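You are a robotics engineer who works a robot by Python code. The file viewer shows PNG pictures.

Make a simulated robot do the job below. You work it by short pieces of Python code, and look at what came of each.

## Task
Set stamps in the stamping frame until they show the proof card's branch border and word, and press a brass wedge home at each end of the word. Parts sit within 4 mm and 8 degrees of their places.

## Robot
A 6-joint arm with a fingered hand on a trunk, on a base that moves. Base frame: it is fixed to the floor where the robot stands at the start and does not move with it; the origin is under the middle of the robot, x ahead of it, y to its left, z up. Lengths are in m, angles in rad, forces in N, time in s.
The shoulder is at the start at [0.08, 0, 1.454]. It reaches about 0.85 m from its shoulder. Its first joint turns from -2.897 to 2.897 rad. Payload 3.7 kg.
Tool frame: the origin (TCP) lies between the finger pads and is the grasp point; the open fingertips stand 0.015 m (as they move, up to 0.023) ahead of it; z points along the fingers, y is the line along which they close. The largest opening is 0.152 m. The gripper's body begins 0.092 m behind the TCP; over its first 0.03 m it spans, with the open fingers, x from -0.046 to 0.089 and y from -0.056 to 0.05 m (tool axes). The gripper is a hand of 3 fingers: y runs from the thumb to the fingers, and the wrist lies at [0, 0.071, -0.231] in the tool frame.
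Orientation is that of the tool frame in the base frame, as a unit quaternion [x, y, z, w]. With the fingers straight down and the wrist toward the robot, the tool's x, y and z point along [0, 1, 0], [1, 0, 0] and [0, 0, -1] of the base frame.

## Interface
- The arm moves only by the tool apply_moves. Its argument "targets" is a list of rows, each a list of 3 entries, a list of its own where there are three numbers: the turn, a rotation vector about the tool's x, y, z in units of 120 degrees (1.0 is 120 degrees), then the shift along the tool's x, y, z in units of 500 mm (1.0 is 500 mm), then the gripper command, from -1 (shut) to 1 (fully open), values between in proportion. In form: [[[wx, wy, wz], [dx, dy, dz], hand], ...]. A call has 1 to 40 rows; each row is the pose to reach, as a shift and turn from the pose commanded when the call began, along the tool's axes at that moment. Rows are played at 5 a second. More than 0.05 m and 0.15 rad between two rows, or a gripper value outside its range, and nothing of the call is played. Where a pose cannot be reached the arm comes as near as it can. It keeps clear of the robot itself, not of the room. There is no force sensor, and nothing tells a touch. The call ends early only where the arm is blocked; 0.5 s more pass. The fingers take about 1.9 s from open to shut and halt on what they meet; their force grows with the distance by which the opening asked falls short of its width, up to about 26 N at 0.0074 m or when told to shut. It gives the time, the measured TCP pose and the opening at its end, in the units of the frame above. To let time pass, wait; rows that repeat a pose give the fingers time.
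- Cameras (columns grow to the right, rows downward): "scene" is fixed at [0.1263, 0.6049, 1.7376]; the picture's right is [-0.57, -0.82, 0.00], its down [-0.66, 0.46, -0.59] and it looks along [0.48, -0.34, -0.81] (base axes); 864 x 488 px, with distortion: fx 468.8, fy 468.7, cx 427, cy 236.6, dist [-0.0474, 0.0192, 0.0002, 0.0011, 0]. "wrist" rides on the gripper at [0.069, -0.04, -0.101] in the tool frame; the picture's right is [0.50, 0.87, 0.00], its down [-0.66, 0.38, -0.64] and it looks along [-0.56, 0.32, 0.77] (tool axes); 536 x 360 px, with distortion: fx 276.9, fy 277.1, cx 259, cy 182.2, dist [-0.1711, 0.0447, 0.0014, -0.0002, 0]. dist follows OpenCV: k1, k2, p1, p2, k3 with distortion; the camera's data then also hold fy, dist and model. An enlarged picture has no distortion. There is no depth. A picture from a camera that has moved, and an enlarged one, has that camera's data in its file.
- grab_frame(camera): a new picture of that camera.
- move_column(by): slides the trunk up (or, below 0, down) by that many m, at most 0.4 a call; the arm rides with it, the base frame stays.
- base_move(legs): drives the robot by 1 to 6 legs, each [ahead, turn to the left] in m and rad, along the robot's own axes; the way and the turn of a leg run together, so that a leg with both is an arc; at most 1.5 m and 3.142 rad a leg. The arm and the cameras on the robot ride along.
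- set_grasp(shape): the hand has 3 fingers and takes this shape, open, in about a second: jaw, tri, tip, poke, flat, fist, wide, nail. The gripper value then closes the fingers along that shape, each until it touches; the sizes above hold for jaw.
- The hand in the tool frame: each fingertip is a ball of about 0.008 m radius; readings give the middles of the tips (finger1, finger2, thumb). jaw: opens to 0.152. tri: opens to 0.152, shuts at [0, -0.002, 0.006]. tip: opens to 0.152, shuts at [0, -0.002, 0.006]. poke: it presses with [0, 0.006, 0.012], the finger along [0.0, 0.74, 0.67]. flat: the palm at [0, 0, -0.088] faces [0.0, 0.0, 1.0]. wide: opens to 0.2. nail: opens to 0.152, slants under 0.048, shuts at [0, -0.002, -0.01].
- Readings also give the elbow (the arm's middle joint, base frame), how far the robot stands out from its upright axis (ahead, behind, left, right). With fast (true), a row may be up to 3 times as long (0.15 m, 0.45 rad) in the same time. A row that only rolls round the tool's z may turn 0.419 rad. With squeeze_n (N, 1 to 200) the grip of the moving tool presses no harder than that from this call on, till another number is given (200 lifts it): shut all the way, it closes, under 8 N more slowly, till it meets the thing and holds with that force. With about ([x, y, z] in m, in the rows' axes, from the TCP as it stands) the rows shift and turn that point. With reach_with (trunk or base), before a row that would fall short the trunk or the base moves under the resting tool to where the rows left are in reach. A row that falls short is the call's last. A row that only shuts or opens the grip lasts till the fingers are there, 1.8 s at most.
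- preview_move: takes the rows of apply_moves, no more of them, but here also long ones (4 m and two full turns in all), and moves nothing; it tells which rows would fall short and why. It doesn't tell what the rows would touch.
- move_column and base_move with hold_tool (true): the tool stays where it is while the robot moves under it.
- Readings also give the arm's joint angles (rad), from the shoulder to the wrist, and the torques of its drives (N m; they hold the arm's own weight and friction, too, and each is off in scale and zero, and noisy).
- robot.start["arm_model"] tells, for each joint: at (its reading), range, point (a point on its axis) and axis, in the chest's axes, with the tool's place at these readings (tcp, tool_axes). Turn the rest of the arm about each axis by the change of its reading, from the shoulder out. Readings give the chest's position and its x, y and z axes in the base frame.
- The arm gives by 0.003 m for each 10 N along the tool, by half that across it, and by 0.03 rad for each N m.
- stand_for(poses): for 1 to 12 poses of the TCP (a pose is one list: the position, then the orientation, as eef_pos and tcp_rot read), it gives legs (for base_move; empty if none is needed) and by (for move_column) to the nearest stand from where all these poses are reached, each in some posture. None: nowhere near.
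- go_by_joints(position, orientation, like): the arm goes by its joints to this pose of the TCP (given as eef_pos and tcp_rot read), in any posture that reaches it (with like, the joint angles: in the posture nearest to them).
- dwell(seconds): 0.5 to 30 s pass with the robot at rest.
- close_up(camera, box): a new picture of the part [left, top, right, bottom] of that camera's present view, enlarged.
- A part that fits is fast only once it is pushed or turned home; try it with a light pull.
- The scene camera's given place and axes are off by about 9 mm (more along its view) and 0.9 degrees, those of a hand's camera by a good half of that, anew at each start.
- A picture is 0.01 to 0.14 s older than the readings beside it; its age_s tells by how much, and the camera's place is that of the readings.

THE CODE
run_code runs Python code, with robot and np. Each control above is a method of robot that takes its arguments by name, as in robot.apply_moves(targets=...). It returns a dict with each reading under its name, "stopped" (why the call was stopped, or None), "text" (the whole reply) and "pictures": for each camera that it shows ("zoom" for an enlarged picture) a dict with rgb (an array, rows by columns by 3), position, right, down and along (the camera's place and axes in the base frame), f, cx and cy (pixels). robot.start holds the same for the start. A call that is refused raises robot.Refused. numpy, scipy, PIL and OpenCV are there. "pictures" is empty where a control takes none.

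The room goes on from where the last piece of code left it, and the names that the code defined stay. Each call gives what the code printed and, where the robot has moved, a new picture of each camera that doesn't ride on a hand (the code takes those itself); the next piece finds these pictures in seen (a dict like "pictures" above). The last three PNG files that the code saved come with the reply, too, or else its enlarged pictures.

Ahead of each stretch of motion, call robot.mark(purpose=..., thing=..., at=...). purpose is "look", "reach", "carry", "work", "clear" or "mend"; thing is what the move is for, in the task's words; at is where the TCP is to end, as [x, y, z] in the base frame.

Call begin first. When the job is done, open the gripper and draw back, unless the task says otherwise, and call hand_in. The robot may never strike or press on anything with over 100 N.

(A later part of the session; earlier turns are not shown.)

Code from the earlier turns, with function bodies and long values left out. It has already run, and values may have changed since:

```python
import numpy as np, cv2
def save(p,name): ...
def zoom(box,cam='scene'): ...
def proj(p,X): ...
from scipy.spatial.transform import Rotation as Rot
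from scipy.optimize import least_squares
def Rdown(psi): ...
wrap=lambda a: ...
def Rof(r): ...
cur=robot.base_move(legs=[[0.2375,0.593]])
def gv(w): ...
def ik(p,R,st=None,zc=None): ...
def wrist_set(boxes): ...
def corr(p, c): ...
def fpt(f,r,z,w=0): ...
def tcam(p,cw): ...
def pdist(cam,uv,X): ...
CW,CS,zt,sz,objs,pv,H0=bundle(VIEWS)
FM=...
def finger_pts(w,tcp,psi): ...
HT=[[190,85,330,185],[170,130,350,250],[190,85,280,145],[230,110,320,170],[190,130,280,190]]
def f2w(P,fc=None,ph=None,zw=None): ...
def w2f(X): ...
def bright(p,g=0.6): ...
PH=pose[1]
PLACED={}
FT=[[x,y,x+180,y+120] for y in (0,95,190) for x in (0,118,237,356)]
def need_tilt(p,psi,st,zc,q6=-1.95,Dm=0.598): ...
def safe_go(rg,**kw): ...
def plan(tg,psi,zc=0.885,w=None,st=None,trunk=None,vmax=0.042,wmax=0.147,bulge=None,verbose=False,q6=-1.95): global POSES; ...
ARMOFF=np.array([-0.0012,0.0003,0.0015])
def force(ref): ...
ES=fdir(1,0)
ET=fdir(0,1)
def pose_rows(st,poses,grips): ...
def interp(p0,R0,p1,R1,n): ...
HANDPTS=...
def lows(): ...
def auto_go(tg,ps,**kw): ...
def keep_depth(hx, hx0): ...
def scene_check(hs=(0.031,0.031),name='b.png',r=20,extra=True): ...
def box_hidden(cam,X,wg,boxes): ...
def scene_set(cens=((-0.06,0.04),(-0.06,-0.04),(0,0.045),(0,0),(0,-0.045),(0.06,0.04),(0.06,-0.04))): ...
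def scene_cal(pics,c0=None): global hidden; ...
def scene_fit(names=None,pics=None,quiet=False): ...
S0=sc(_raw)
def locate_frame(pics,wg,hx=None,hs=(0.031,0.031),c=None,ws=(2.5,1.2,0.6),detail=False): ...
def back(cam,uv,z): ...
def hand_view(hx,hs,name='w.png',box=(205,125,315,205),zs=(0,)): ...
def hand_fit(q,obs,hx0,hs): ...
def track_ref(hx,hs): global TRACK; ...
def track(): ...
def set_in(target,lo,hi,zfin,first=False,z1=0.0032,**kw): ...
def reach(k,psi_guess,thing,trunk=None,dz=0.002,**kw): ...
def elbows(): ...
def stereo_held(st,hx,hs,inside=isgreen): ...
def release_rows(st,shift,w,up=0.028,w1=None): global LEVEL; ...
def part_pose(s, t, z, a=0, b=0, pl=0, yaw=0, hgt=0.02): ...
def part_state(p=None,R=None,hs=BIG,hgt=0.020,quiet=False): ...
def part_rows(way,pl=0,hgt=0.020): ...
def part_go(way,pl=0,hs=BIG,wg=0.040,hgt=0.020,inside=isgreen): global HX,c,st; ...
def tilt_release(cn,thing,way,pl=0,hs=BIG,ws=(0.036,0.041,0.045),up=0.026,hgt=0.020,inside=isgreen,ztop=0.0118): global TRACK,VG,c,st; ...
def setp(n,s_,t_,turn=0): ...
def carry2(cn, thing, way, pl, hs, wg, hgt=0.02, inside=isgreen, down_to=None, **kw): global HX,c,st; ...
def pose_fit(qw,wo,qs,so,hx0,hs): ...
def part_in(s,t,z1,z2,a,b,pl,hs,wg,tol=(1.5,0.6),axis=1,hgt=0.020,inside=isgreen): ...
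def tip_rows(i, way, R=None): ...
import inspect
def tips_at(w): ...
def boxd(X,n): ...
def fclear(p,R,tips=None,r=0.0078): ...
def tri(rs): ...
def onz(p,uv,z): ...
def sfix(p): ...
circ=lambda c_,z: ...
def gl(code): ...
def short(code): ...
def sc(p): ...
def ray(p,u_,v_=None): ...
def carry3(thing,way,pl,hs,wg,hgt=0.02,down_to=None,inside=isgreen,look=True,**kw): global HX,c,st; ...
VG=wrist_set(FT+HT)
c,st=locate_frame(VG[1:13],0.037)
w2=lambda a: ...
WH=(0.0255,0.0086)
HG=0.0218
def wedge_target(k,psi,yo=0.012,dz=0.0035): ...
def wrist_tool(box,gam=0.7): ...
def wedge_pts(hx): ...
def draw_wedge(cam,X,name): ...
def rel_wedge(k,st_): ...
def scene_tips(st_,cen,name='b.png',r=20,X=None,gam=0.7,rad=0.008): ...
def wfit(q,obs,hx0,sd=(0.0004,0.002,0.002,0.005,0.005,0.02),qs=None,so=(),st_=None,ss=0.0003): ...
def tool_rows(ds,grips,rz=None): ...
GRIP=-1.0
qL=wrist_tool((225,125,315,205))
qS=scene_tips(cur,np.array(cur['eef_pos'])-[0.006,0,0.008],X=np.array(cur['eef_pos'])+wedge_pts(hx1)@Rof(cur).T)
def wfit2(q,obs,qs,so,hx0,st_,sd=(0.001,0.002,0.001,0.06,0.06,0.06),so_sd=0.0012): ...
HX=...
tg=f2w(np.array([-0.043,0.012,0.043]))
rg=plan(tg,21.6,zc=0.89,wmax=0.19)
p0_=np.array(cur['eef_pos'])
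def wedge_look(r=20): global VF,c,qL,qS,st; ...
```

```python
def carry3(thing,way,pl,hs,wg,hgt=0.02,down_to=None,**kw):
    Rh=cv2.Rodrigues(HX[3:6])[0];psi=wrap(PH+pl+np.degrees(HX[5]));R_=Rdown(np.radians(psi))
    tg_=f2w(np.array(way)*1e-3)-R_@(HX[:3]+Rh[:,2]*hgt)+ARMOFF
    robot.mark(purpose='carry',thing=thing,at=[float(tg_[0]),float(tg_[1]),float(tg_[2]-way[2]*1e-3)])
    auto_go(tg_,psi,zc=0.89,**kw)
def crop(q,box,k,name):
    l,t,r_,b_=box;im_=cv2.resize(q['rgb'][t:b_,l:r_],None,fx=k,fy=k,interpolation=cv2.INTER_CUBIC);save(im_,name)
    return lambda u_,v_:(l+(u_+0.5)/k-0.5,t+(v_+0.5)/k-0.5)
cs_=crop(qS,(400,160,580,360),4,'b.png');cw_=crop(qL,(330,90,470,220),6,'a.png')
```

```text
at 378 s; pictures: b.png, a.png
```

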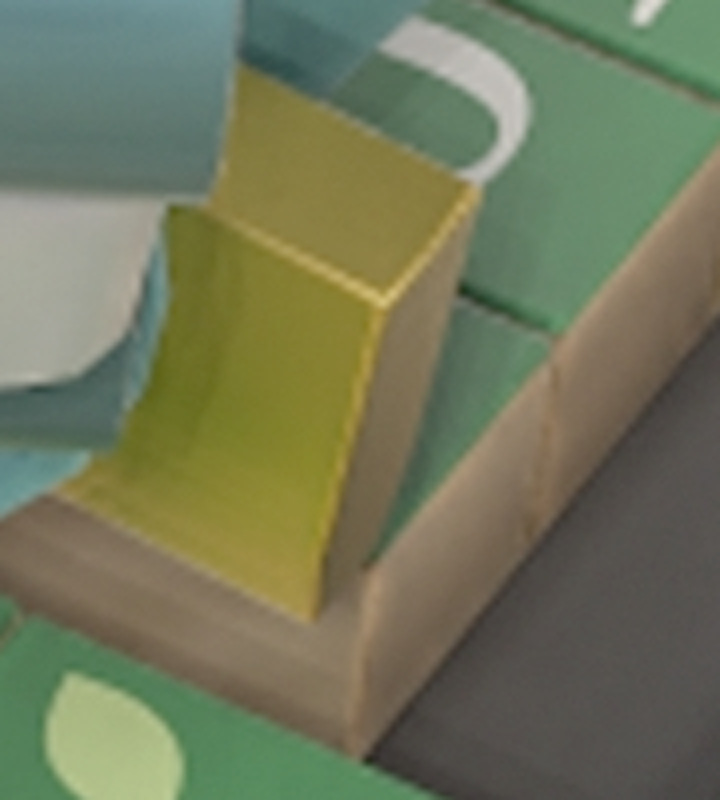

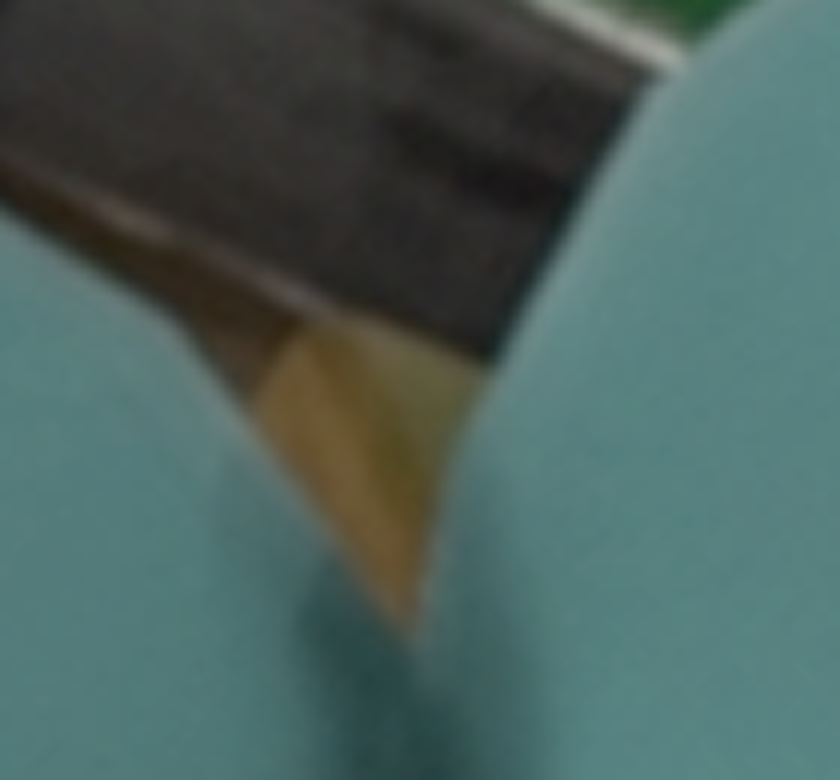

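```python
HX=wfit2(qL,[(2,(816,508)),(3,(733,606)),(9,cw_(322,305))],qS,[(2,cs_(478,184)),(3,cs_(381,302)),(11,cs_(315,622))],HX,st,sd=(0.001,0.001,0.001,0.04,0.03,0.03),so_sd=0.0004)
part_state(hs=WH,hgt=HG)
for w_ in [(-42.9,0,3,3,0),(-38.3,0,2.8,3,0),(-39,0.3,0.8,12,0)]:
    p,R=part_pose(*w_,pl=0,hgt=HG);print(w_,fclear(p,R),fclear(p,R,tips_at(0.017)));part_state(p,R,hs=WH,hgt=HG)
short(part_go.__code__)
```

```text
wedge in tool mm [-0.39 13.5   1.72] deg [ 3.74  0.24 -1.46] arm off [ 0.08 -0.12  0.15] max res 0.7
bottom [-41.64  -0.45  15.01] far up 3.9 right up -0.1 turn 0.4 
  corners [[-46.0, 12.2, 15.9], [-37.4, 12.3, 15.9], [-37.2, -13.1, 14.2], [-45.8, -13.2, 14.2]] 
  tips low {'f1': [-32.9, 6.2, 25.3], 'f2': [-52.6, 6.5, 25.6], 'th': [-40.9, 16.8, 25.5]}
(-42.9, 0, 3, 3, 0) {'f1': ('N', np.float64(1.1)), 'f2': ('L2', np.float64(1.3)), 'th': ('L2', np.float64(3.1))} {'f1': ('N', np.float64(0.7)), 'f2': ('L2', np.float64(0.9)), 'th': ('T1', np.float64(1.6))}
bottom [-42.9   0.    3. ] far up 3.0 right up 0.0 turn 0.0 
  corners [[-47.2, 12.7, 3.7], [-38.6, 12.7, 3.7], [-38.6, -12.7, 2.3], [-47.2, -12.7, 2.3]] 
  tips low {'f1': [-34.1, 6.9, 13.2], 'f2': [-53.8, 7.3, 13.4], 'th': [-42.0, 17.5, 13.2]}
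(-38.3, 0, 2.8, 3, 0) {'f1': ('N', np.float64(0.9)), 'f2': ('L2', np.float64(1.1)), 'th': ('N', np.float64(2.1))} {'f1': ('N', np.float64(0.5)), 'f2': ('L2', np.float64(0.7)), 'th': ('T1', np.float64(1.4))}
bottom [-38.3  -0.    2.8] far up 3.0 right up 0.0 turn 0.0 
  corners [[-42.6, 12.7, 3.5], [-34.0, 12.7, 3.5], [-34.0, -12.7, 2.1], [-42.6, -12.7, 2.1]] 
  tips low {'f1': [-29.5, 6.9, 13.0], 'f2': [-49.2, 7.3, 13.2], 'th': [-37.4, 17.5, 13.0]}
(-39, 0.3, 0.8, 12, 0) {'f1': ('N', np.float64(-0.2)), 'f2': ('L2', np.float64(0.1)), 'th': ('N', np.float64(1.7))} {'f1': ('N', np.float64(-1.1)), 'f2': ('L2', np.float64(-0.8)), 'th': ('T1', np.float64(4.7))}
bottom [-39.    0.3   0.8] far up 12.0 right up 0.0 turn 0.0 
  corners [[-43.3, 12.8, 3.5], [-34.7, 12.8, 3.5], [-34.7, -12.2, -1.9], [-43.3, -12.2, -1.9]] 
  tips low {'f1': [-30.2, 4.3, 11.9], 'f2': [-49.9, 4.7, 12.2], 'th': [-38.1, 14.8, 13.6]}
G:HX ATTR:copy + NULL|self CALL: STORE:hx0 G:cur CONST:'joint torques' BINARY: STORE:tq G:safe_go + NULL G:part_rows + NULL FAST:way, pl FAST:hgt CALL: G:GRIP BUILD_: CALL: POP_TO: G:look_frame + NULL G:HX FAST:hs, wg FAST:inside, hgt CONST:('wg', 'inside', 'hgt') CALL_K: UNPACK: STORE_:c STORE_:st STORE_:HX G:force + NULL FAST:tq CALL: POP_TO: G:part_state + NULL FAST:hs, hgt CONST:('hs', 'hgt') CALL_K: POP_TO: G:scene_check + NULL FAST:hs CALL: POP_TO: G:held_ok + NULL FAST:hx0 G:min + NULL FAST:hs CALL: CONST:0.005 BINARY:- CALL: POP_TO: RETURN:None
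at 378 s; pictures: none, as the robot has not moved
```

```python
def wedge_go(way):
    tq=cur['joint torques'];safe_go((part_rows(way,0,HG),GRIP));wedge_look();force(tq)
MOVING={'N','O','E','L'}
wedge_go([(-42.6,-0.1,11.5,3.5,0),(-42.6,0,7,3.5,0),(-42.5,0,3.6,3.5,0),(-40.5,0,3.3,3.5,0),(-38.1,0,3.3,3.5,0),(-38.3,0.2,3.8,8,0),(-38.9,0.4,4.6,13,0)])
for n_ in ('N','O','E','L'):
    o=PLACED[n_];x_=w2f(np.array([o['x'],o['y'],o['z']]))*1e3;setp(n_,x_[0]+3.5,x_[1],-0.5)
_=scene_fit(['N','O','E','L','L1','L2'])
```

```text
rows 7 maxD 0.530 qmin [ 0.94  0.36  1.26  0.46 -1.24  2.28] qmax [ 1.01  0.46  1.38  0.63 -1.14  2.4 ] maxdq 0.09
t 379.8 stopped None pos [0.7703, -0.0241, 0.8541] psi 19.94 w 0.0056 chest [0.2253, 0.0669, 1.365] base [0.2234, 0.0668, 0.588]
  tips [[0.0082, 0.0052, 0.0056], [-0.0115, 0.0053, 0.0055], [0.0, -0.0052, 0.0055]] q [1.007, 0.358, 0.0, 1.393, 0.62, -1.141, 2.288]
edges oT:59(-1.4) oB:24(-0.5) sT:1(-1.3) sBf:4(-0.8) | T1:33(1.1) B2:32(1.4) L1:4(6.0) T2:32(1.1) T3:8(2.5) B3:36(0.6) N:8(0.7) BR:8(4.3) R1:14(1.4) BL:16(1.4) O:34(0.9) E:31(0.9) R2:2(2.3) TL:13(2.2) L:20(0.6)
seen tool [ 0.771  -0.0231  0.8529] psi 20.06 z axis [ 0.1464  0.0579 -0.9875] | minus reading [ 0.73  1.02 -1.24] sd [1.21 0.84 0.7  0.13 0.17 0.08]
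wrist [[817.0, 507.0], [733.0, 607.0], [383.0, 140.0]]
scene [[380.0, 176.0], [404.0, 147.0], [525.0, 225.0], [501.0, 255.0], [355.0, 230.0], [379.0, 201.0], [498.0, 279.0], [474.0, 309.0], [349.0, 245.0], [365.0, 227.0], [484.0, 304.0], [468.0, 323.0]]
bottom [-38.71  -0.23   4.87] far up 12.8 right up 0.3 turn -0.1 
  corners [[-43.0, 12.2, 7.7], [-34.4, 12.2, 7.7], [-34.4, -12.7, 2.1], [-43.0, -12.7, 2.0]] 
  tips low {'f1': [-30.0, 3.5, 16.1], 'f2': [-49.7, 3.9, 16.2], 'th': [-37.9, 14.0, 17.8]}
{'f1': ('N', np.float64(4.0)), 'f2': ('L2', np.float64(4.1)), 'th': ('N', np.float64(5.8))}
force about [ 0. -0.  0.]
N not seen
O [-7.74 -0.12] turn -0.6 [ 0 70  7  0] (kept old)
E not seen
L [25.15  0.07] turn -0.7 [ 0  9 70  0] 
L1 [-63.9  -16.88] turn 0.2 [ 4 46  3 42] (kept old)
L2 [-63.66  15.06] turn -0.3 [ 4 29  4 36] (kept old)
at 380 s; pictures: scene, w.png, b.png
```

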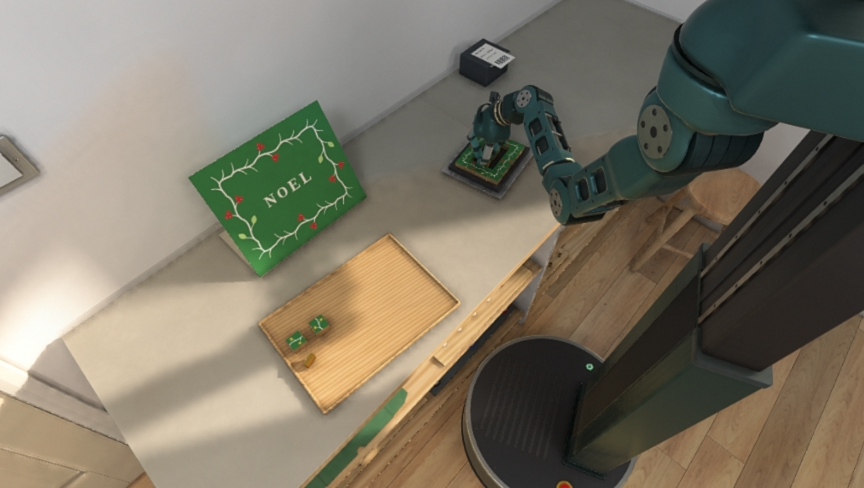

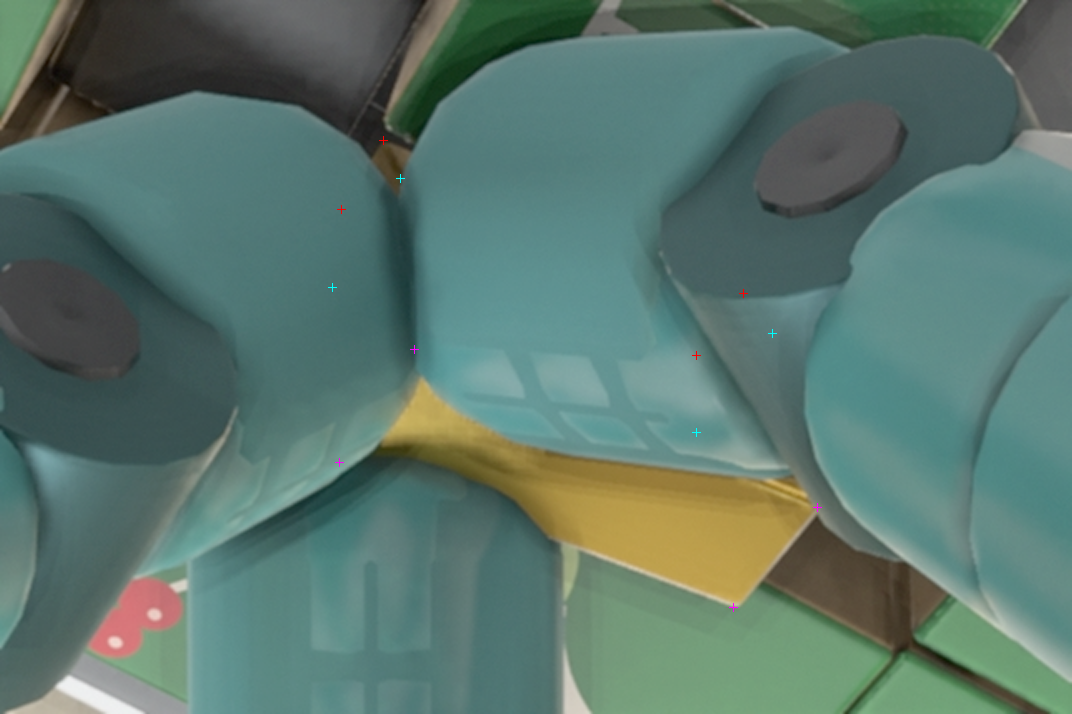

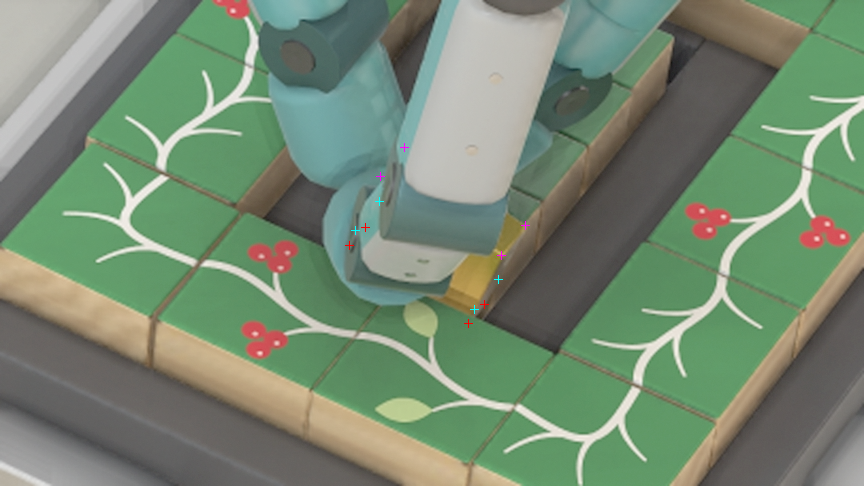

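```python
for n_,s_ in (('N',-25.7),('O',-8.75),('E',8.2),('L',25.15)): setp(n_,s_,0,-0.5)
MOVING=set()
wedge_go([(-39.0,0.5,2.6,12.8,0),(-39.1,0.5,0.8,12.8,0)])
p,R=np.array(st['eef_pos']),Rof(st);print([fclear(p,R,tips_at(w_)) for w_ in (0.012,0.015,0.018)])
```

```text
rows 2 maxD 0.514 qmin [ 1.01  0.36  1.37  0.63 -1.14  2.27] qmax [ 1.01  0.36  1.37  0.63 -1.13  2.28] maxdq 0.01
t 380.7 stopped None pos [0.7714, -0.022, 0.85] psi 19.78 w 0.0056 chest [0.2249, 0.0668, 1.365] base [0.2234, 0.0668, 0.588]
  tips [[0.0082, 0.0052, 0.0056], [-0.0115, 0.0053, 0.0055], [0.0, -0.0052, 0.0055]] q [1.009, 0.365, 0.0, 1.368, 0.632, -1.133, 2.281]
edges oT:55(-1.9) oB:16(-0.5) sBf:4(-0.8) | T1:31(0.9) B2:14(0.9) L1:1(4.9) T2:26(1.1) T3:8(0.8) B3:37(0.6) N:4(2.2) BR:5(4.1) R1:12(2.2) BL:13(1.3) O:36(0.9) E:31(1.4) R2:3(3.0) TL:13(2.0) L:40(2.1)
seen tool [ 0.7728 -0.0218  0.8487] psi 19.96 z axis [ 0.1442  0.0694 -0.9871] | minus reading [ 1.4   0.21 -1.29] sd [1.29 0.9  0.73 0.13 0.18 0.08]
wrist [[817.0, 507.0], [733.0, 607.0], [383.0, 140.0]]
scene [[380.0, 175.0], [404.0, 146.0], [524.0, 225.0], [501.0, 254.0], [355.0, 230.0], [379.0, 201.0], [497.0, 279.0], [474.0, 308.0], [349.0, 245.0], [365.0, 226.0], [483.0, 304.0], [468.0, 323.0]]
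bottom [-39.54   1.95   0.71] far up 12.9 right up -0.4 turn -0.2 
  corners [[-43.8, 14.4, 3.6], [-35.2, 14.4, 3.5], [-35.3, -10.5, -2.2], [-43.9, -10.5, -2.1]] 
  tips low {'f1': [-30.6, 5.7, 11.8], 'f2': [-50.3, 6.1, 12.2], 'th': [-38.5, 16.1, 13.7]}
{'f1': ('N', np.float64(-0.3)), 'f2': ('L2', np.float64(0.1)), 'th': ('N', np.float64(3.2))}
force about [-1.  1. -1.]
[{'f1': ('N', np.float64(-1.0)), 'f2': ('L2', np.float64(-0.6)), 'th': ('T1', np.float64(5.3))}, {'f1': ('N', np.float64(-1.1)), 'f2': ('L2', np.float64(-0.7)), 'th': ('T1', np.float64(4.7))}, {'f1': ('N', np.float64(-1.3)), 'f2': ('L2', np.float64(-0.8)), 'th': ('T1', np.float64(4.2))}]
at 381 s; pictures: scene, w.png, b.png
```

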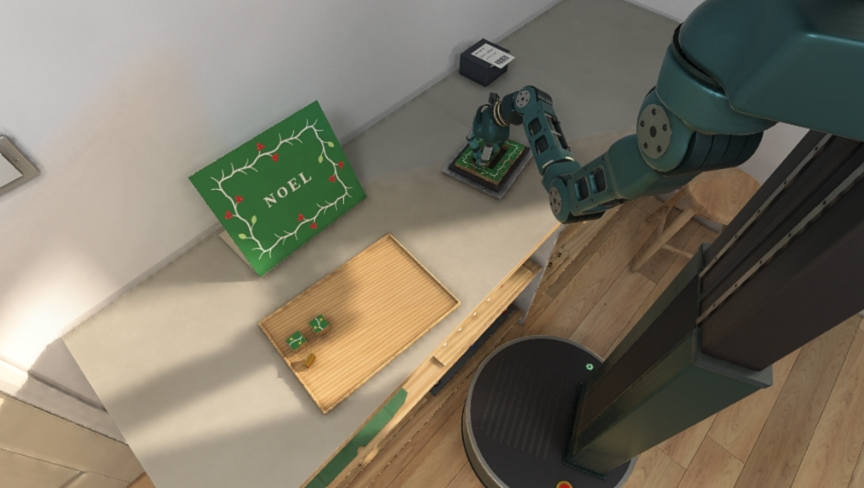

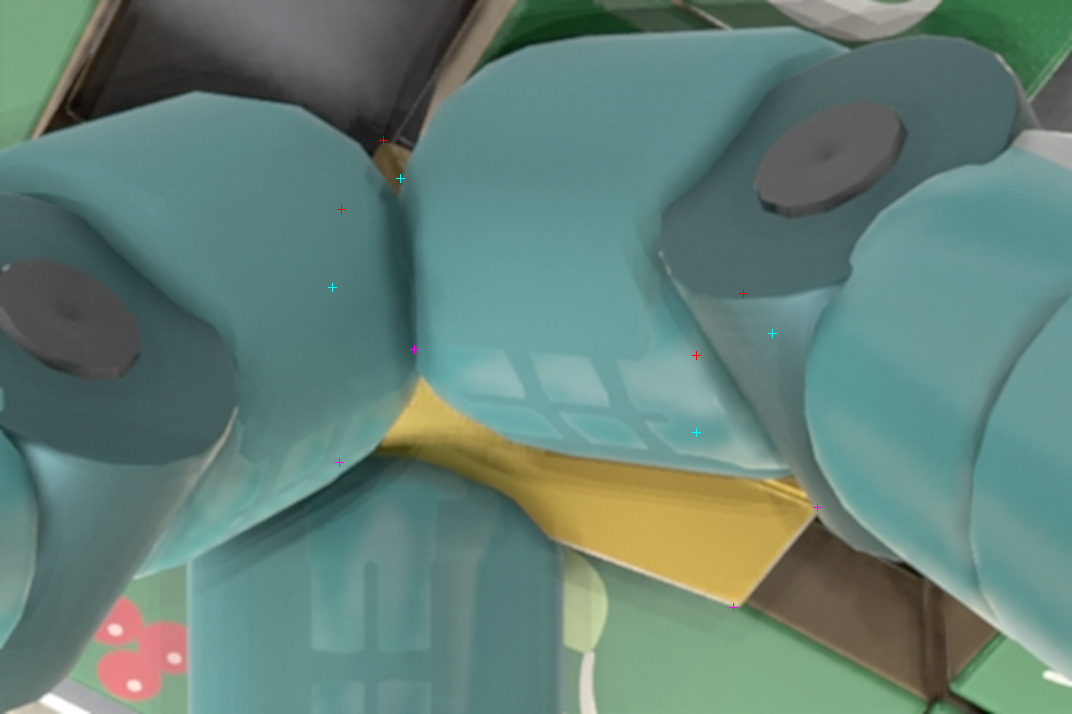

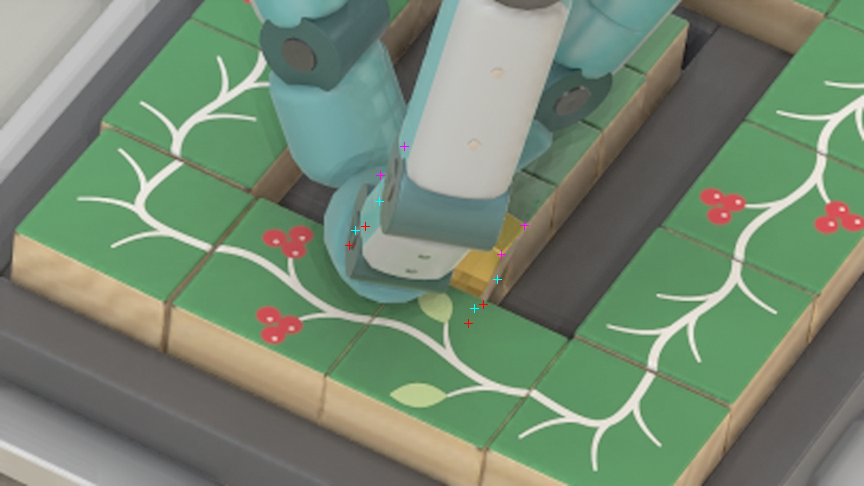

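```python
wedge_go([(-39.2,0.0,1.0,12.8,0)])
p,R=np.array(st['eef_pos']),Rof(st);print([fclear(p,R,tips_at(w_)) for w_ in (0.015,)])
```

```text
rows 1 maxD 0.514 qmin [ 1.01  0.36  1.37  0.63 -1.13  2.27] qmax [ 1.01  0.36  1.37  0.63 -1.13  2.27] maxdq 0.00
t 381.4 stopped None pos [0.7706, -0.0231, 0.8507] psi 19.86 w 0.0055 chest [0.2249, 0.067, 1.365] base [0.2234, 0.0668, 0.588]
  tips [[0.0082, 0.0052, 0.0056], [-0.0115, 0.0053, 0.0055], [0.0, -0.0052, 0.0055]] q [1.007, 0.356, 0.0, 1.382, 0.623, -1.131, 2.279]
edges oT:55(-1.7) oB:19(-0.6) sBf:4(-0.8) | T1:34(1.1) B2:24(1.1) L1:1(5.9) T2:28(1.0) T3:8(3.2) B3:35(0.5) N:8(1.7) BR:10(4.3) R1:13(2.5) BL:16(1.8) O:37(0.7) E:32(1.3) R2:1(3.3) TL:18(2.3) L:38(2.1)
seen tool [ 0.7706 -0.0225  0.8483] psi 20.15 z axis [ 0.1478  0.0558 -0.9874] | minus reading [ 0.02  0.59 -2.36] sd [1.29 0.91 0.68 0.13 0.17 0.08]
wrist [[817.0, 507.0], [733.0, 607.0], [383.0, 140.0]]
scene [[380.0, 176.0], [404.0, 147.0], [524.0, 225.0], [500.0, 255.0], [354.0, 230.0], [378.0, 200.0], [497.0, 278.0], [474.0, 308.0], [349.0, 245.0], [365.0, 226.0], [483.0, 303.0], [468.0, 322.0]]
bottom [-39.31  -0.38   0.34] far up 12.8 right up 0.4 turn -0.0 
  corners [[-43.6, 12.1, 3.1], [-35.0, 12.0, 3.2], [-35.0, -12.8, -2.5], [-43.6, -12.8, -2.5]] 
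  tips low {'f1': [-30.7, 3.4, 11.6], 'f2': [-50.4, 3.8, 11.7], 'th': [-38.6, 13.8, 13.3]}
{'f1': ('N', np.float64(-0.5)), 'f2': ('L2', np.float64(-0.4)), 'th': ('N', np.float64(2.5))}
force about [0. 0. 1.]
[{'f1': ('N', np.float64(-1.3)), 'f2': ('L2', np.float64(-1.3)), 'th': ('T1', np.float64(5.7))}]
at 381 s; pictures: scene, w.png, b.png
```

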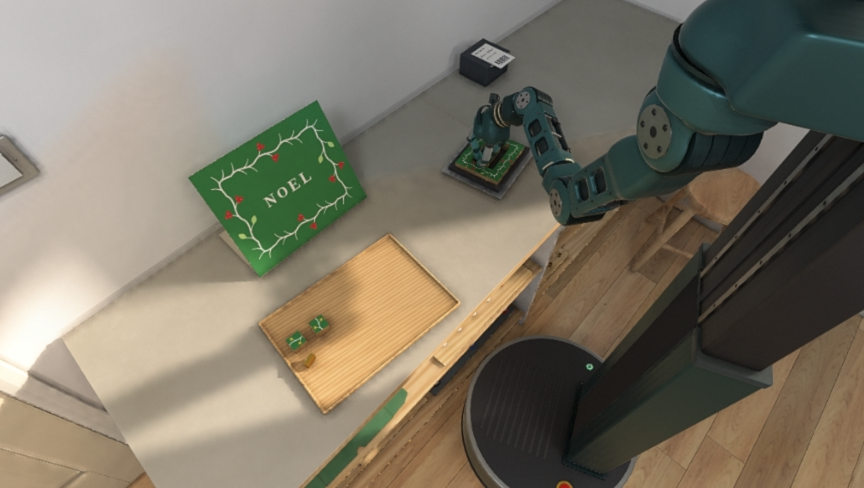

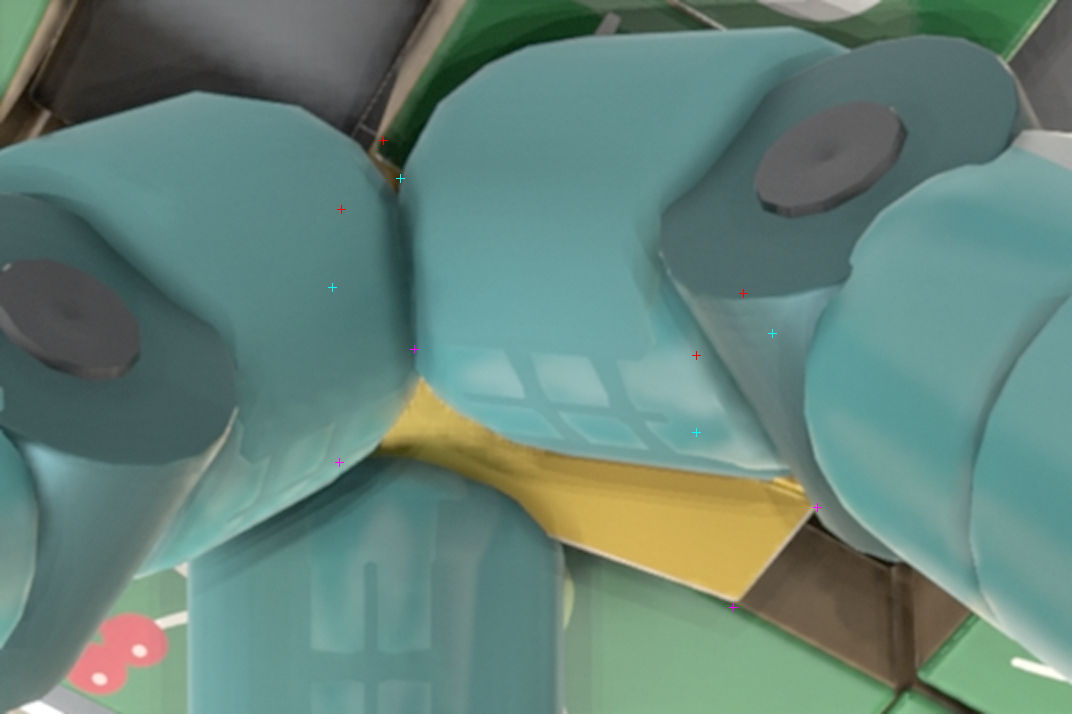

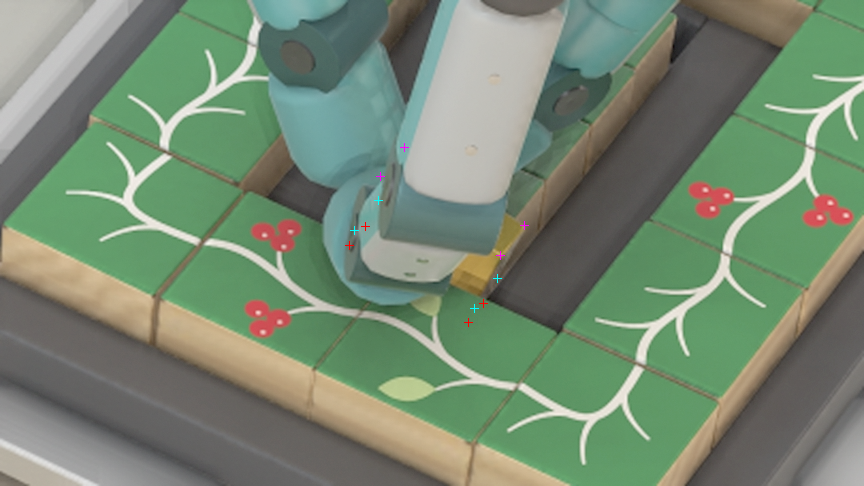

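```python
def wedge_release(cn,thing,ws=(0.017,0.024),up=0.026,lift0=0.0008):
    global c,st,VG
    p,R=np.array(st['eef_pos']),Rof(st);R1_=Rdown(np.radians(PH));p=p+[0,0,lift0]
    poses=[(p,R),(p,R),(p+[0,0,0.001],R),(p+[0,0,0.007],R)]+interp(p+[0,0,0.007],R,p+[0,0,up+0.002],R1_,3);G=[gv(ws[0])]*6+[gv(ws[1])]
    robot.mark(purpose='clear',thing=thing,at=list(map(float,poses[-1][0])));safe_go((pose_rows(st,poses,G),G[-1]))
    VG=wrist_set(FT+HT);c,st=locate_frame(VG[1:13],ws[1])
wedge_release('WL','brass wedge for the left end')
def seated(s_,t_=0,z_=11.3,r=20,box=(225,100,315,170)):
    global qL,qS
    hx=np.r_[0,0,0,0,0,0.];Xl=wedge_pts(hx);Xw=np.array([f2w(np.array([s_*1e-3+x[0],t_*1e-3-x[1],z_*1e-3-x[2]])) for x in Xl])
    qL=corr(wrist_tool(box),c);print('wrist',draw_wedge(qL,Xw,'w.png')[:4].tolist())
    uu,vv=proj(S0,Xw[:4].mean(0)[None])[0];qS=sc(bright(zoom([uu-r,vv-r*0.62,uu+r,vv+r*0.62]),0.62));print('scene',draw_wedge(qS,Xw[:4],'b.png').tolist())
seated(-39.2)
```

```text
t 384.1 stopped None pos [0.7699, -0.022, 0.8799] psi 21.51 w 0.0243 chest [0.2252, 0.0669, 1.365] base [0.2234, 0.0668, 0.588]
  tips [[0.0174, 0.0101, 0.0051], [-0.0177, 0.0097, 0.0053], [0.0004, -0.02, 0.0065]] q [0.955, 0.454, 0.0, 1.388, 0.469, -1.316, 2.4]
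edges oT:59(-1.5) oB:47(-0.5) oL:28(0.3) sT:1(-1.4) sBf:4(-0.9) | T1:36(0.5) B2:26(1.3) L1:5(4.7) T2:24(2.5) T3:6(0.5) L2:8(1.1) B3:36(0.4) N:40(1.4) BR:8(3.6) R1:16(1.9) BL:33(1.3) O:32(0.5) E:24(0.7) R2:1(2.7) TL:31(0.4) L:28(1.5)
seen tool [ 0.7707 -0.0223  0.8773] psi 21.70 z axis [-0.0006  0.0031 -1.    ] | minus reading [ 0.81 -0.28 -2.55] sd [0.95 0.92 0.72 0.17 0.17 0.09]
wrist [[253.0, 288.0], [323.0, 172.0], [695.0, 367.0], [618.0, 472.0]]
scene [[356.0, 229.0], [380.0, 200.0], [506.0, 257.0], [482.0, 286.0]]
at 384 s; pictures: scene, w.png, b.png
```

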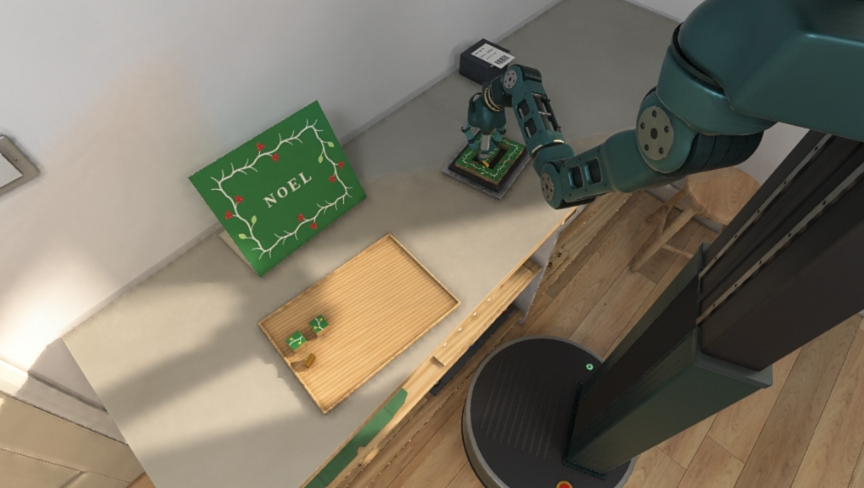

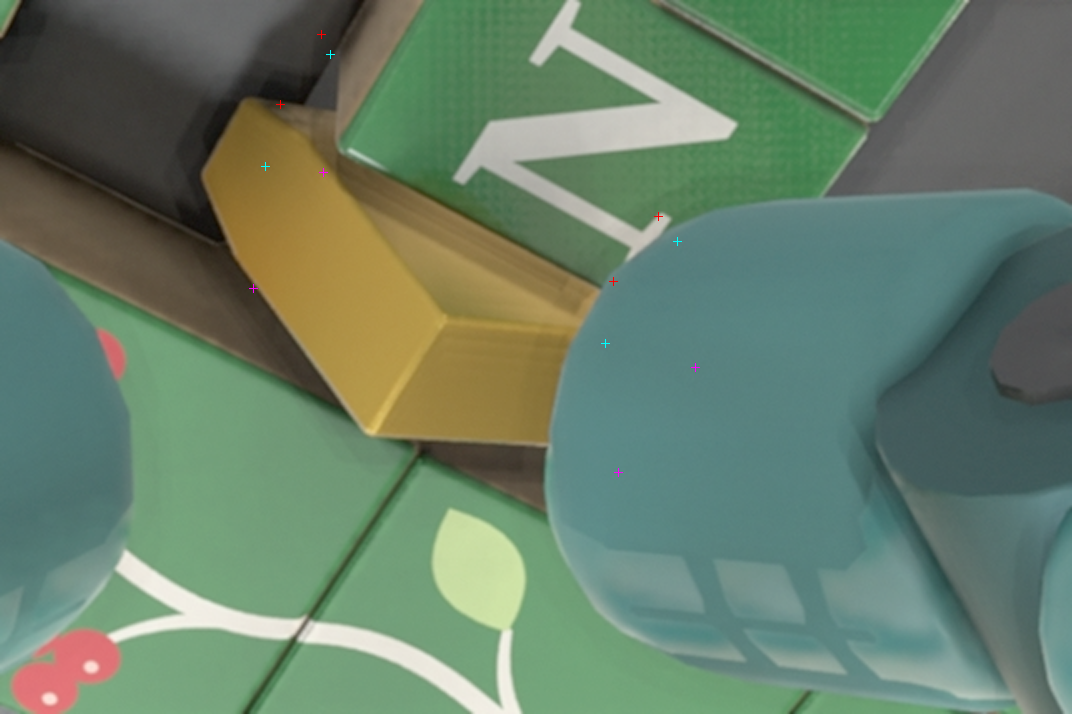

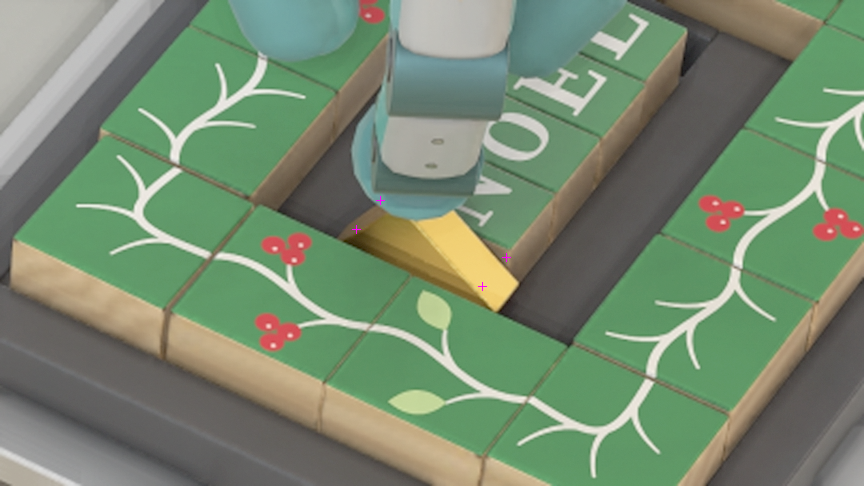

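```python
def wworld(x):
    # x: s,t,z of the top's centre (m, frame), pitch (far up), roll (right up), yaw
    Xl=wedge_pts(np.zeros(6))*[1,-1,-1];R_=Rot.from_rotvec([0,0,x[5]]).as_matrix()@Rot.from_rotvec([x[3],0,0]).as_matrix()@Rot.from_rotvec([0,-x[4],0]).as_matrix()
    return x[:3]+Xl@R_.T
def wfree(views,x0,sd=(0.005,0.01,0.01,0.5,0.1,0.1)):
    x0=np.array(x0,float)
    def fn(x):
        X=[f2w(a) for a in wworld(x)];return np.concatenate([pdist(q,np.array(uv,float),X[i])/0.0002 for q,obs in views for i,uv in obs]+[(x-x0)/np.array(sd)])
    r=least_squares(fn,x0,x_scale=0.001);print('top centre',np.round(r.x[:3]*1e3,2),'pitch/roll/yaw',np.round(np.degrees(r.x[3:]),1),'max res %.1f'%abs(r.fun).max());print(np.round(wworld(r.x)*1e3,1).tolist());return r.x
xw=wfree([(qL,[(0,(368,435)),(1,(443,316)),(8,(203,175)),(9,(248,98))]),(qS,[(2,(520,281)),(3,(499,311))])],[-0.039,-0.008,0.015,0.6,0,0])
Xw=np.array([f2w(a) for a in wworld(xw)]);draw_wedge(qL,Xw,'w.png');draw_wedge(qS,Xw,'b.png')
save(wrist_tool((150,40,390,200)),'a.png')
```

```text
top centre [-38.99  -5.65  13.93] pitch/roll/yaw [34.3 -0.5  1. ] max res 0.7
[[-43.5, 4.8, 21.1], [-34.9, 5.0, 21.1], [-34.5, -16.1, 6.7], [-43.1, -16.3, 6.8], [-43.7, 13.7, 8.1], [-35.1, 13.9, 8.0], [-34.8, -7.2, -6.3], [-43.4, -7.4, -6.3], [-42.3, 17.1, 3.1], [-36.8, 17.2, 3.1], [-36.5, -3.8, -11.3], [-42.0, -4.0, -11.2]]
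at 384 s; pictures: w.png, b.png, a.png
```

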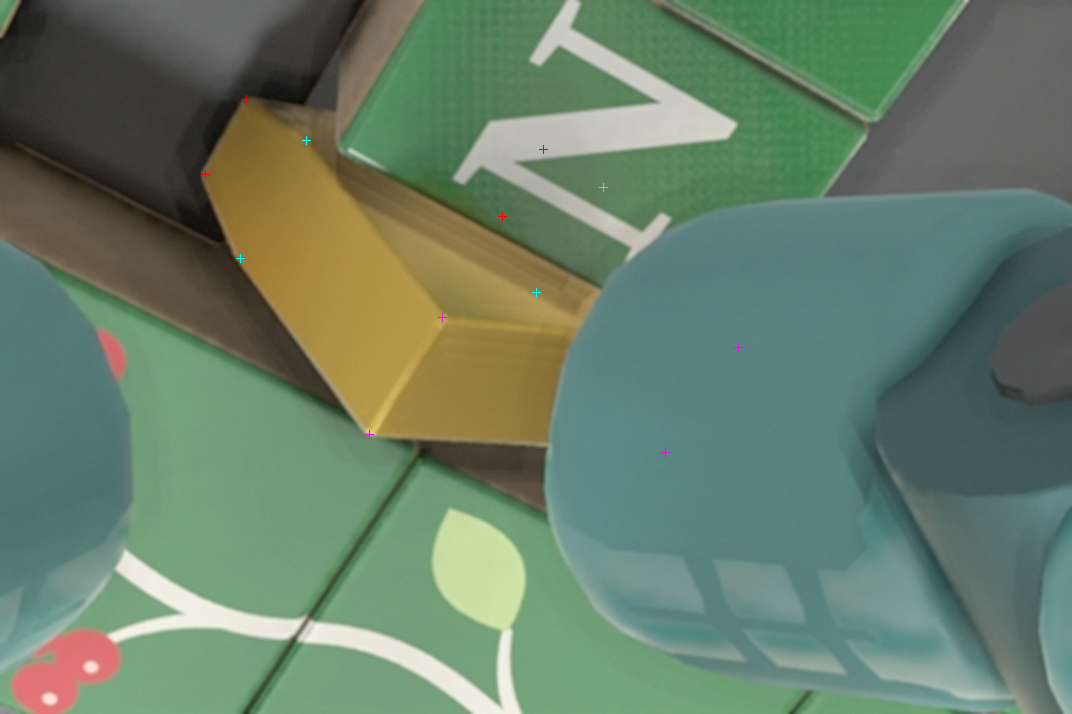

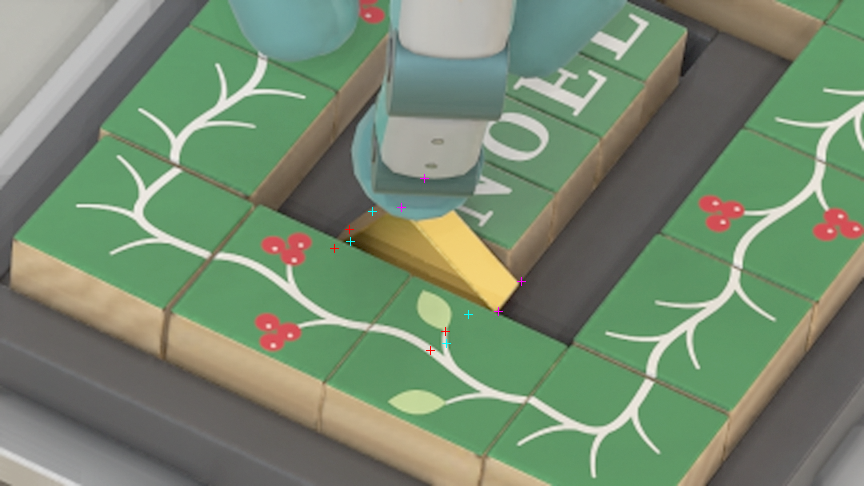

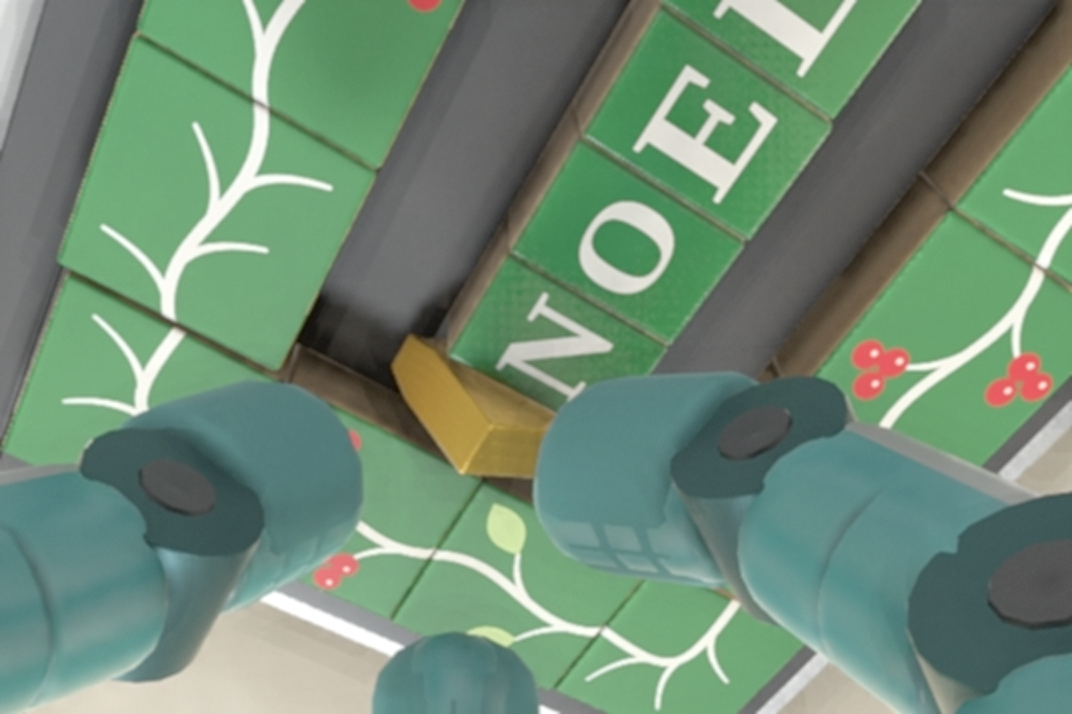

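```python
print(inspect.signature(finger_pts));short(finger_pts.__code__)
fp=finger_pts(0.02)
print(type(fp), {k:np.round(np.array(v)*1e3,1).tolist() for k,v in fp.items()} if isinstance(fp,dict) else np.round(np.array(fp)*1e3,1))
print(np.round(HANDPTS*1e3))
_=scene_fit(['N','L','L1','L2','T1'])
```

```text
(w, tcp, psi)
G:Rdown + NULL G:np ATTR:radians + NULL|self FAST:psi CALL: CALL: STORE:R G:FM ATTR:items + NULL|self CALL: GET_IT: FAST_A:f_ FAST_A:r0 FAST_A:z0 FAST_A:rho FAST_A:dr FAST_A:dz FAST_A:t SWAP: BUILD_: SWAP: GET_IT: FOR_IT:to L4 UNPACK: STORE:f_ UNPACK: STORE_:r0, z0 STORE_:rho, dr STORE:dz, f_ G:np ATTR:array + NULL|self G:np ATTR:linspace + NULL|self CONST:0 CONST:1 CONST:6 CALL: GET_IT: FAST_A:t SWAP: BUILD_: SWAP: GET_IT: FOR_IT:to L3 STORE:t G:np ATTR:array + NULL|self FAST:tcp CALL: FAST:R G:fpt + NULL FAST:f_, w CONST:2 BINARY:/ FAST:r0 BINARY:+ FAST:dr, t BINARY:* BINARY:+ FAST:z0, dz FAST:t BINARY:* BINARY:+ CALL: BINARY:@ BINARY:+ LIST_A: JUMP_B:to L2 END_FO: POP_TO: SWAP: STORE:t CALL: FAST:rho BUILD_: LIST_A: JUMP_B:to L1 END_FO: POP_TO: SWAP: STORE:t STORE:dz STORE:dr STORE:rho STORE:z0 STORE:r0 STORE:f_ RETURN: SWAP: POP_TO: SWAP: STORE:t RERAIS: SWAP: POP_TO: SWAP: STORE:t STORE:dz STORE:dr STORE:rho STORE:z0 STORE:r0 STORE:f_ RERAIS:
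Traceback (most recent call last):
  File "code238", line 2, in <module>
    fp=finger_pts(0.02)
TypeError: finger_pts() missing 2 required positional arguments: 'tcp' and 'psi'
at 384 s; pictures: none, as the robot has not moved
```

```python
print(FM);short(fpt.__code__)
print(np.round(HANDPTS*1e3))
_=scene_fit(['N','L','L1','L2','T1'])
save(robot.grab_frame(camera='wrist')['pictures']['wrist'],'a.png')
uu,vv=proj(S0,(np.array(st['eef_pos'])+[0,0,0.03])[None])[0];qH=sc(bright(zoom([uu-45,vv-32,uu+45,vv+32]),0.65));save(qH,'b.png')
```

```text
{'f1': (0.0089, 0.0023, 0.0115, 0.014, -0.0153), 'f2': (0.0089, 0.0023, 0.0115, 0.014, -0.0153), 'th': (0.0102, 0.003, 0.011, 0.008, -0.02)}
G:np ATTR:radians + NULL|self G:FA FAST:f BINARY: CALL: STORE:a G:np ATTR:array + NULL|self FAST:r G:np ATTR:cos + NULL|self FAST:a CALL: BINARY:* FAST:w G:np ATTR:sin + NULL|self FAST:a CALL: BINARY:* BINARY:- FAST:r G:np ATTR:sin + NULL|self FAST:a CALL: BINARY:* FAST:w G:np ATTR:cos + NULL|self FAST:a CALL: BINARY:* BINARY:+ FAST:z BUILD_: CALL: RETURN:
[[  69.  -40. -101.]
 [  89.  -56.  -92.]
 [  89.   50.  -92.]
 [ -46.  -56.  -92.]
 [ -46.   50.  -92.]
 [  60.   35.  -40.]
 [ -60.   35.  -40.]
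 [   0.  -65.  -40.]
 [  30.   20.   12.]
 [ -30.   20.   12.]
 [   0.  -35.   12.]
 [ -16.  -16.   24.]
 [ -16.   16.   24.]
 [  16.  -16.   24.]
 [  16.   16.   24.]]
N [-25.24   0.06] turn -0.8 [ 0  0 84 24] 
L [25.15  0.07] turn -0.7 [ 0 34 70  0] 
L1 [-63.86 -16.59] turn -0.0 [ 3 56  2 42] (kept old)
L2 [-63.61  15.03] turn -0.1 [ 4 64  4 36] (kept old)
T1 [-31.78  48.09] turn -0.2 [52  0 42  3] (kept old)
at 384 s; pictures: a.png, b.png
```

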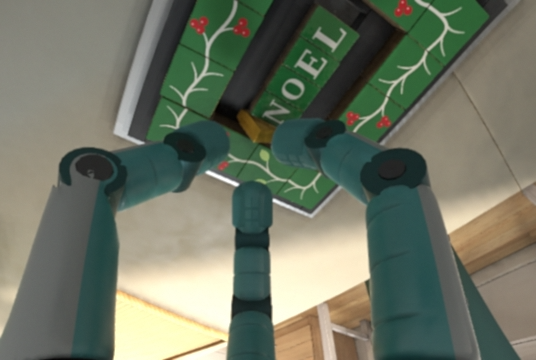

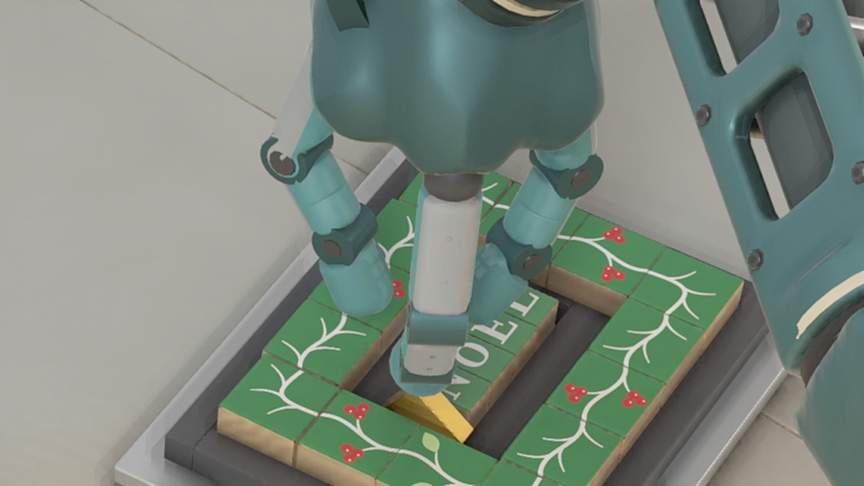

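```python
setp('N',-25.4,0,-0.6);setp('O',-8.6,0,-0.6);setp('E',8.3,0,-0.6)
PP=np.array([0,0.0070,0.0060])
def hand_pose(s_,t_,z_,a_,pp=PP,yaw=0):
    R_=Rot.from_rotvec(np.array(ES)*np.radians(a_)).as_matrix()@Rdown(np.radians(PH+yaw))
    return f2w(np.array([s_,t_,z_])*1e-3)-R_@pp,R_
print(ES,ET)
p,R=hand_pose(-39.2,4.3,19.5,32);print(np.round(R,2));print(ik(p,R,cur,None))
print([ (w_,fclear(p,R,tips_at(w_),r=0.0075)) for w_ in (0.012,0.016)])
print(np.round(np.array([w2f(p+R@h_) for h_ in HANDPTS[:8]])*1e3))
def pinch_now(pp=PP): return np.round(w2f(np.array(st['eef_pos'])+Rof(st)@pp)*1e3,2)
print(pinch_now())
way=[(-39.2,4,47,8),(-39.2,4,43,16),(-39.2,4.2,37,24),(-39.2,4.3,30,31),(-39.2,4.3,24.5,32)]
poses=[hand_pose(*w_,yaw=0.5) for w_ in way];G=[gv(0.016)]*5
rows=pose_rows(st,poses,G);print(robot.preview_move(targets=rows)['text'])
```

```text
[ 0.3684 -0.9297  0.    ] [0.9297 0.3684 0.    ]
[[ 0.37 -0.79  0.49]
 [-0.93 -0.31  0.2 ]
 [-0.   -0.53 -0.85]]
(array([ 1.1606,  0.2108,  1.3822,  1.1782, -0.9963,  1.8114]), np.float64(0.5117852311223021))
[(0.012, {'f1': ('N', np.float64(0.3)), 'f2': ('L2', np.float64(0.3)), 'th': ('L2', np.float64(13.6))}), (0.016, {'f1': ('N', np.float64(-0.2)), 'f2': ('L2', np.float64(-0.2)), 'th': ('T1', np.float64(14.5))})]
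[[ 30. -13. 135.]
 [ 50.   6. 136.]
 [ 50. -84.  80.]
 [-85.   6. 136.]
 [-85. -84.  80.]
 [ 21. -44.  44.]
 [-99. -44.  44.]
 [-39.  41.  97.]]
[-38.93   0.99  48.43]
every row is in reach
fingertips at the last pose, as now bent (base frame): [[0.77, -0.041, 0.848], [0.757, -0.008, 0.848], [0.787, -0.015, 0.864]]
at 384 s; pictures: scene
```

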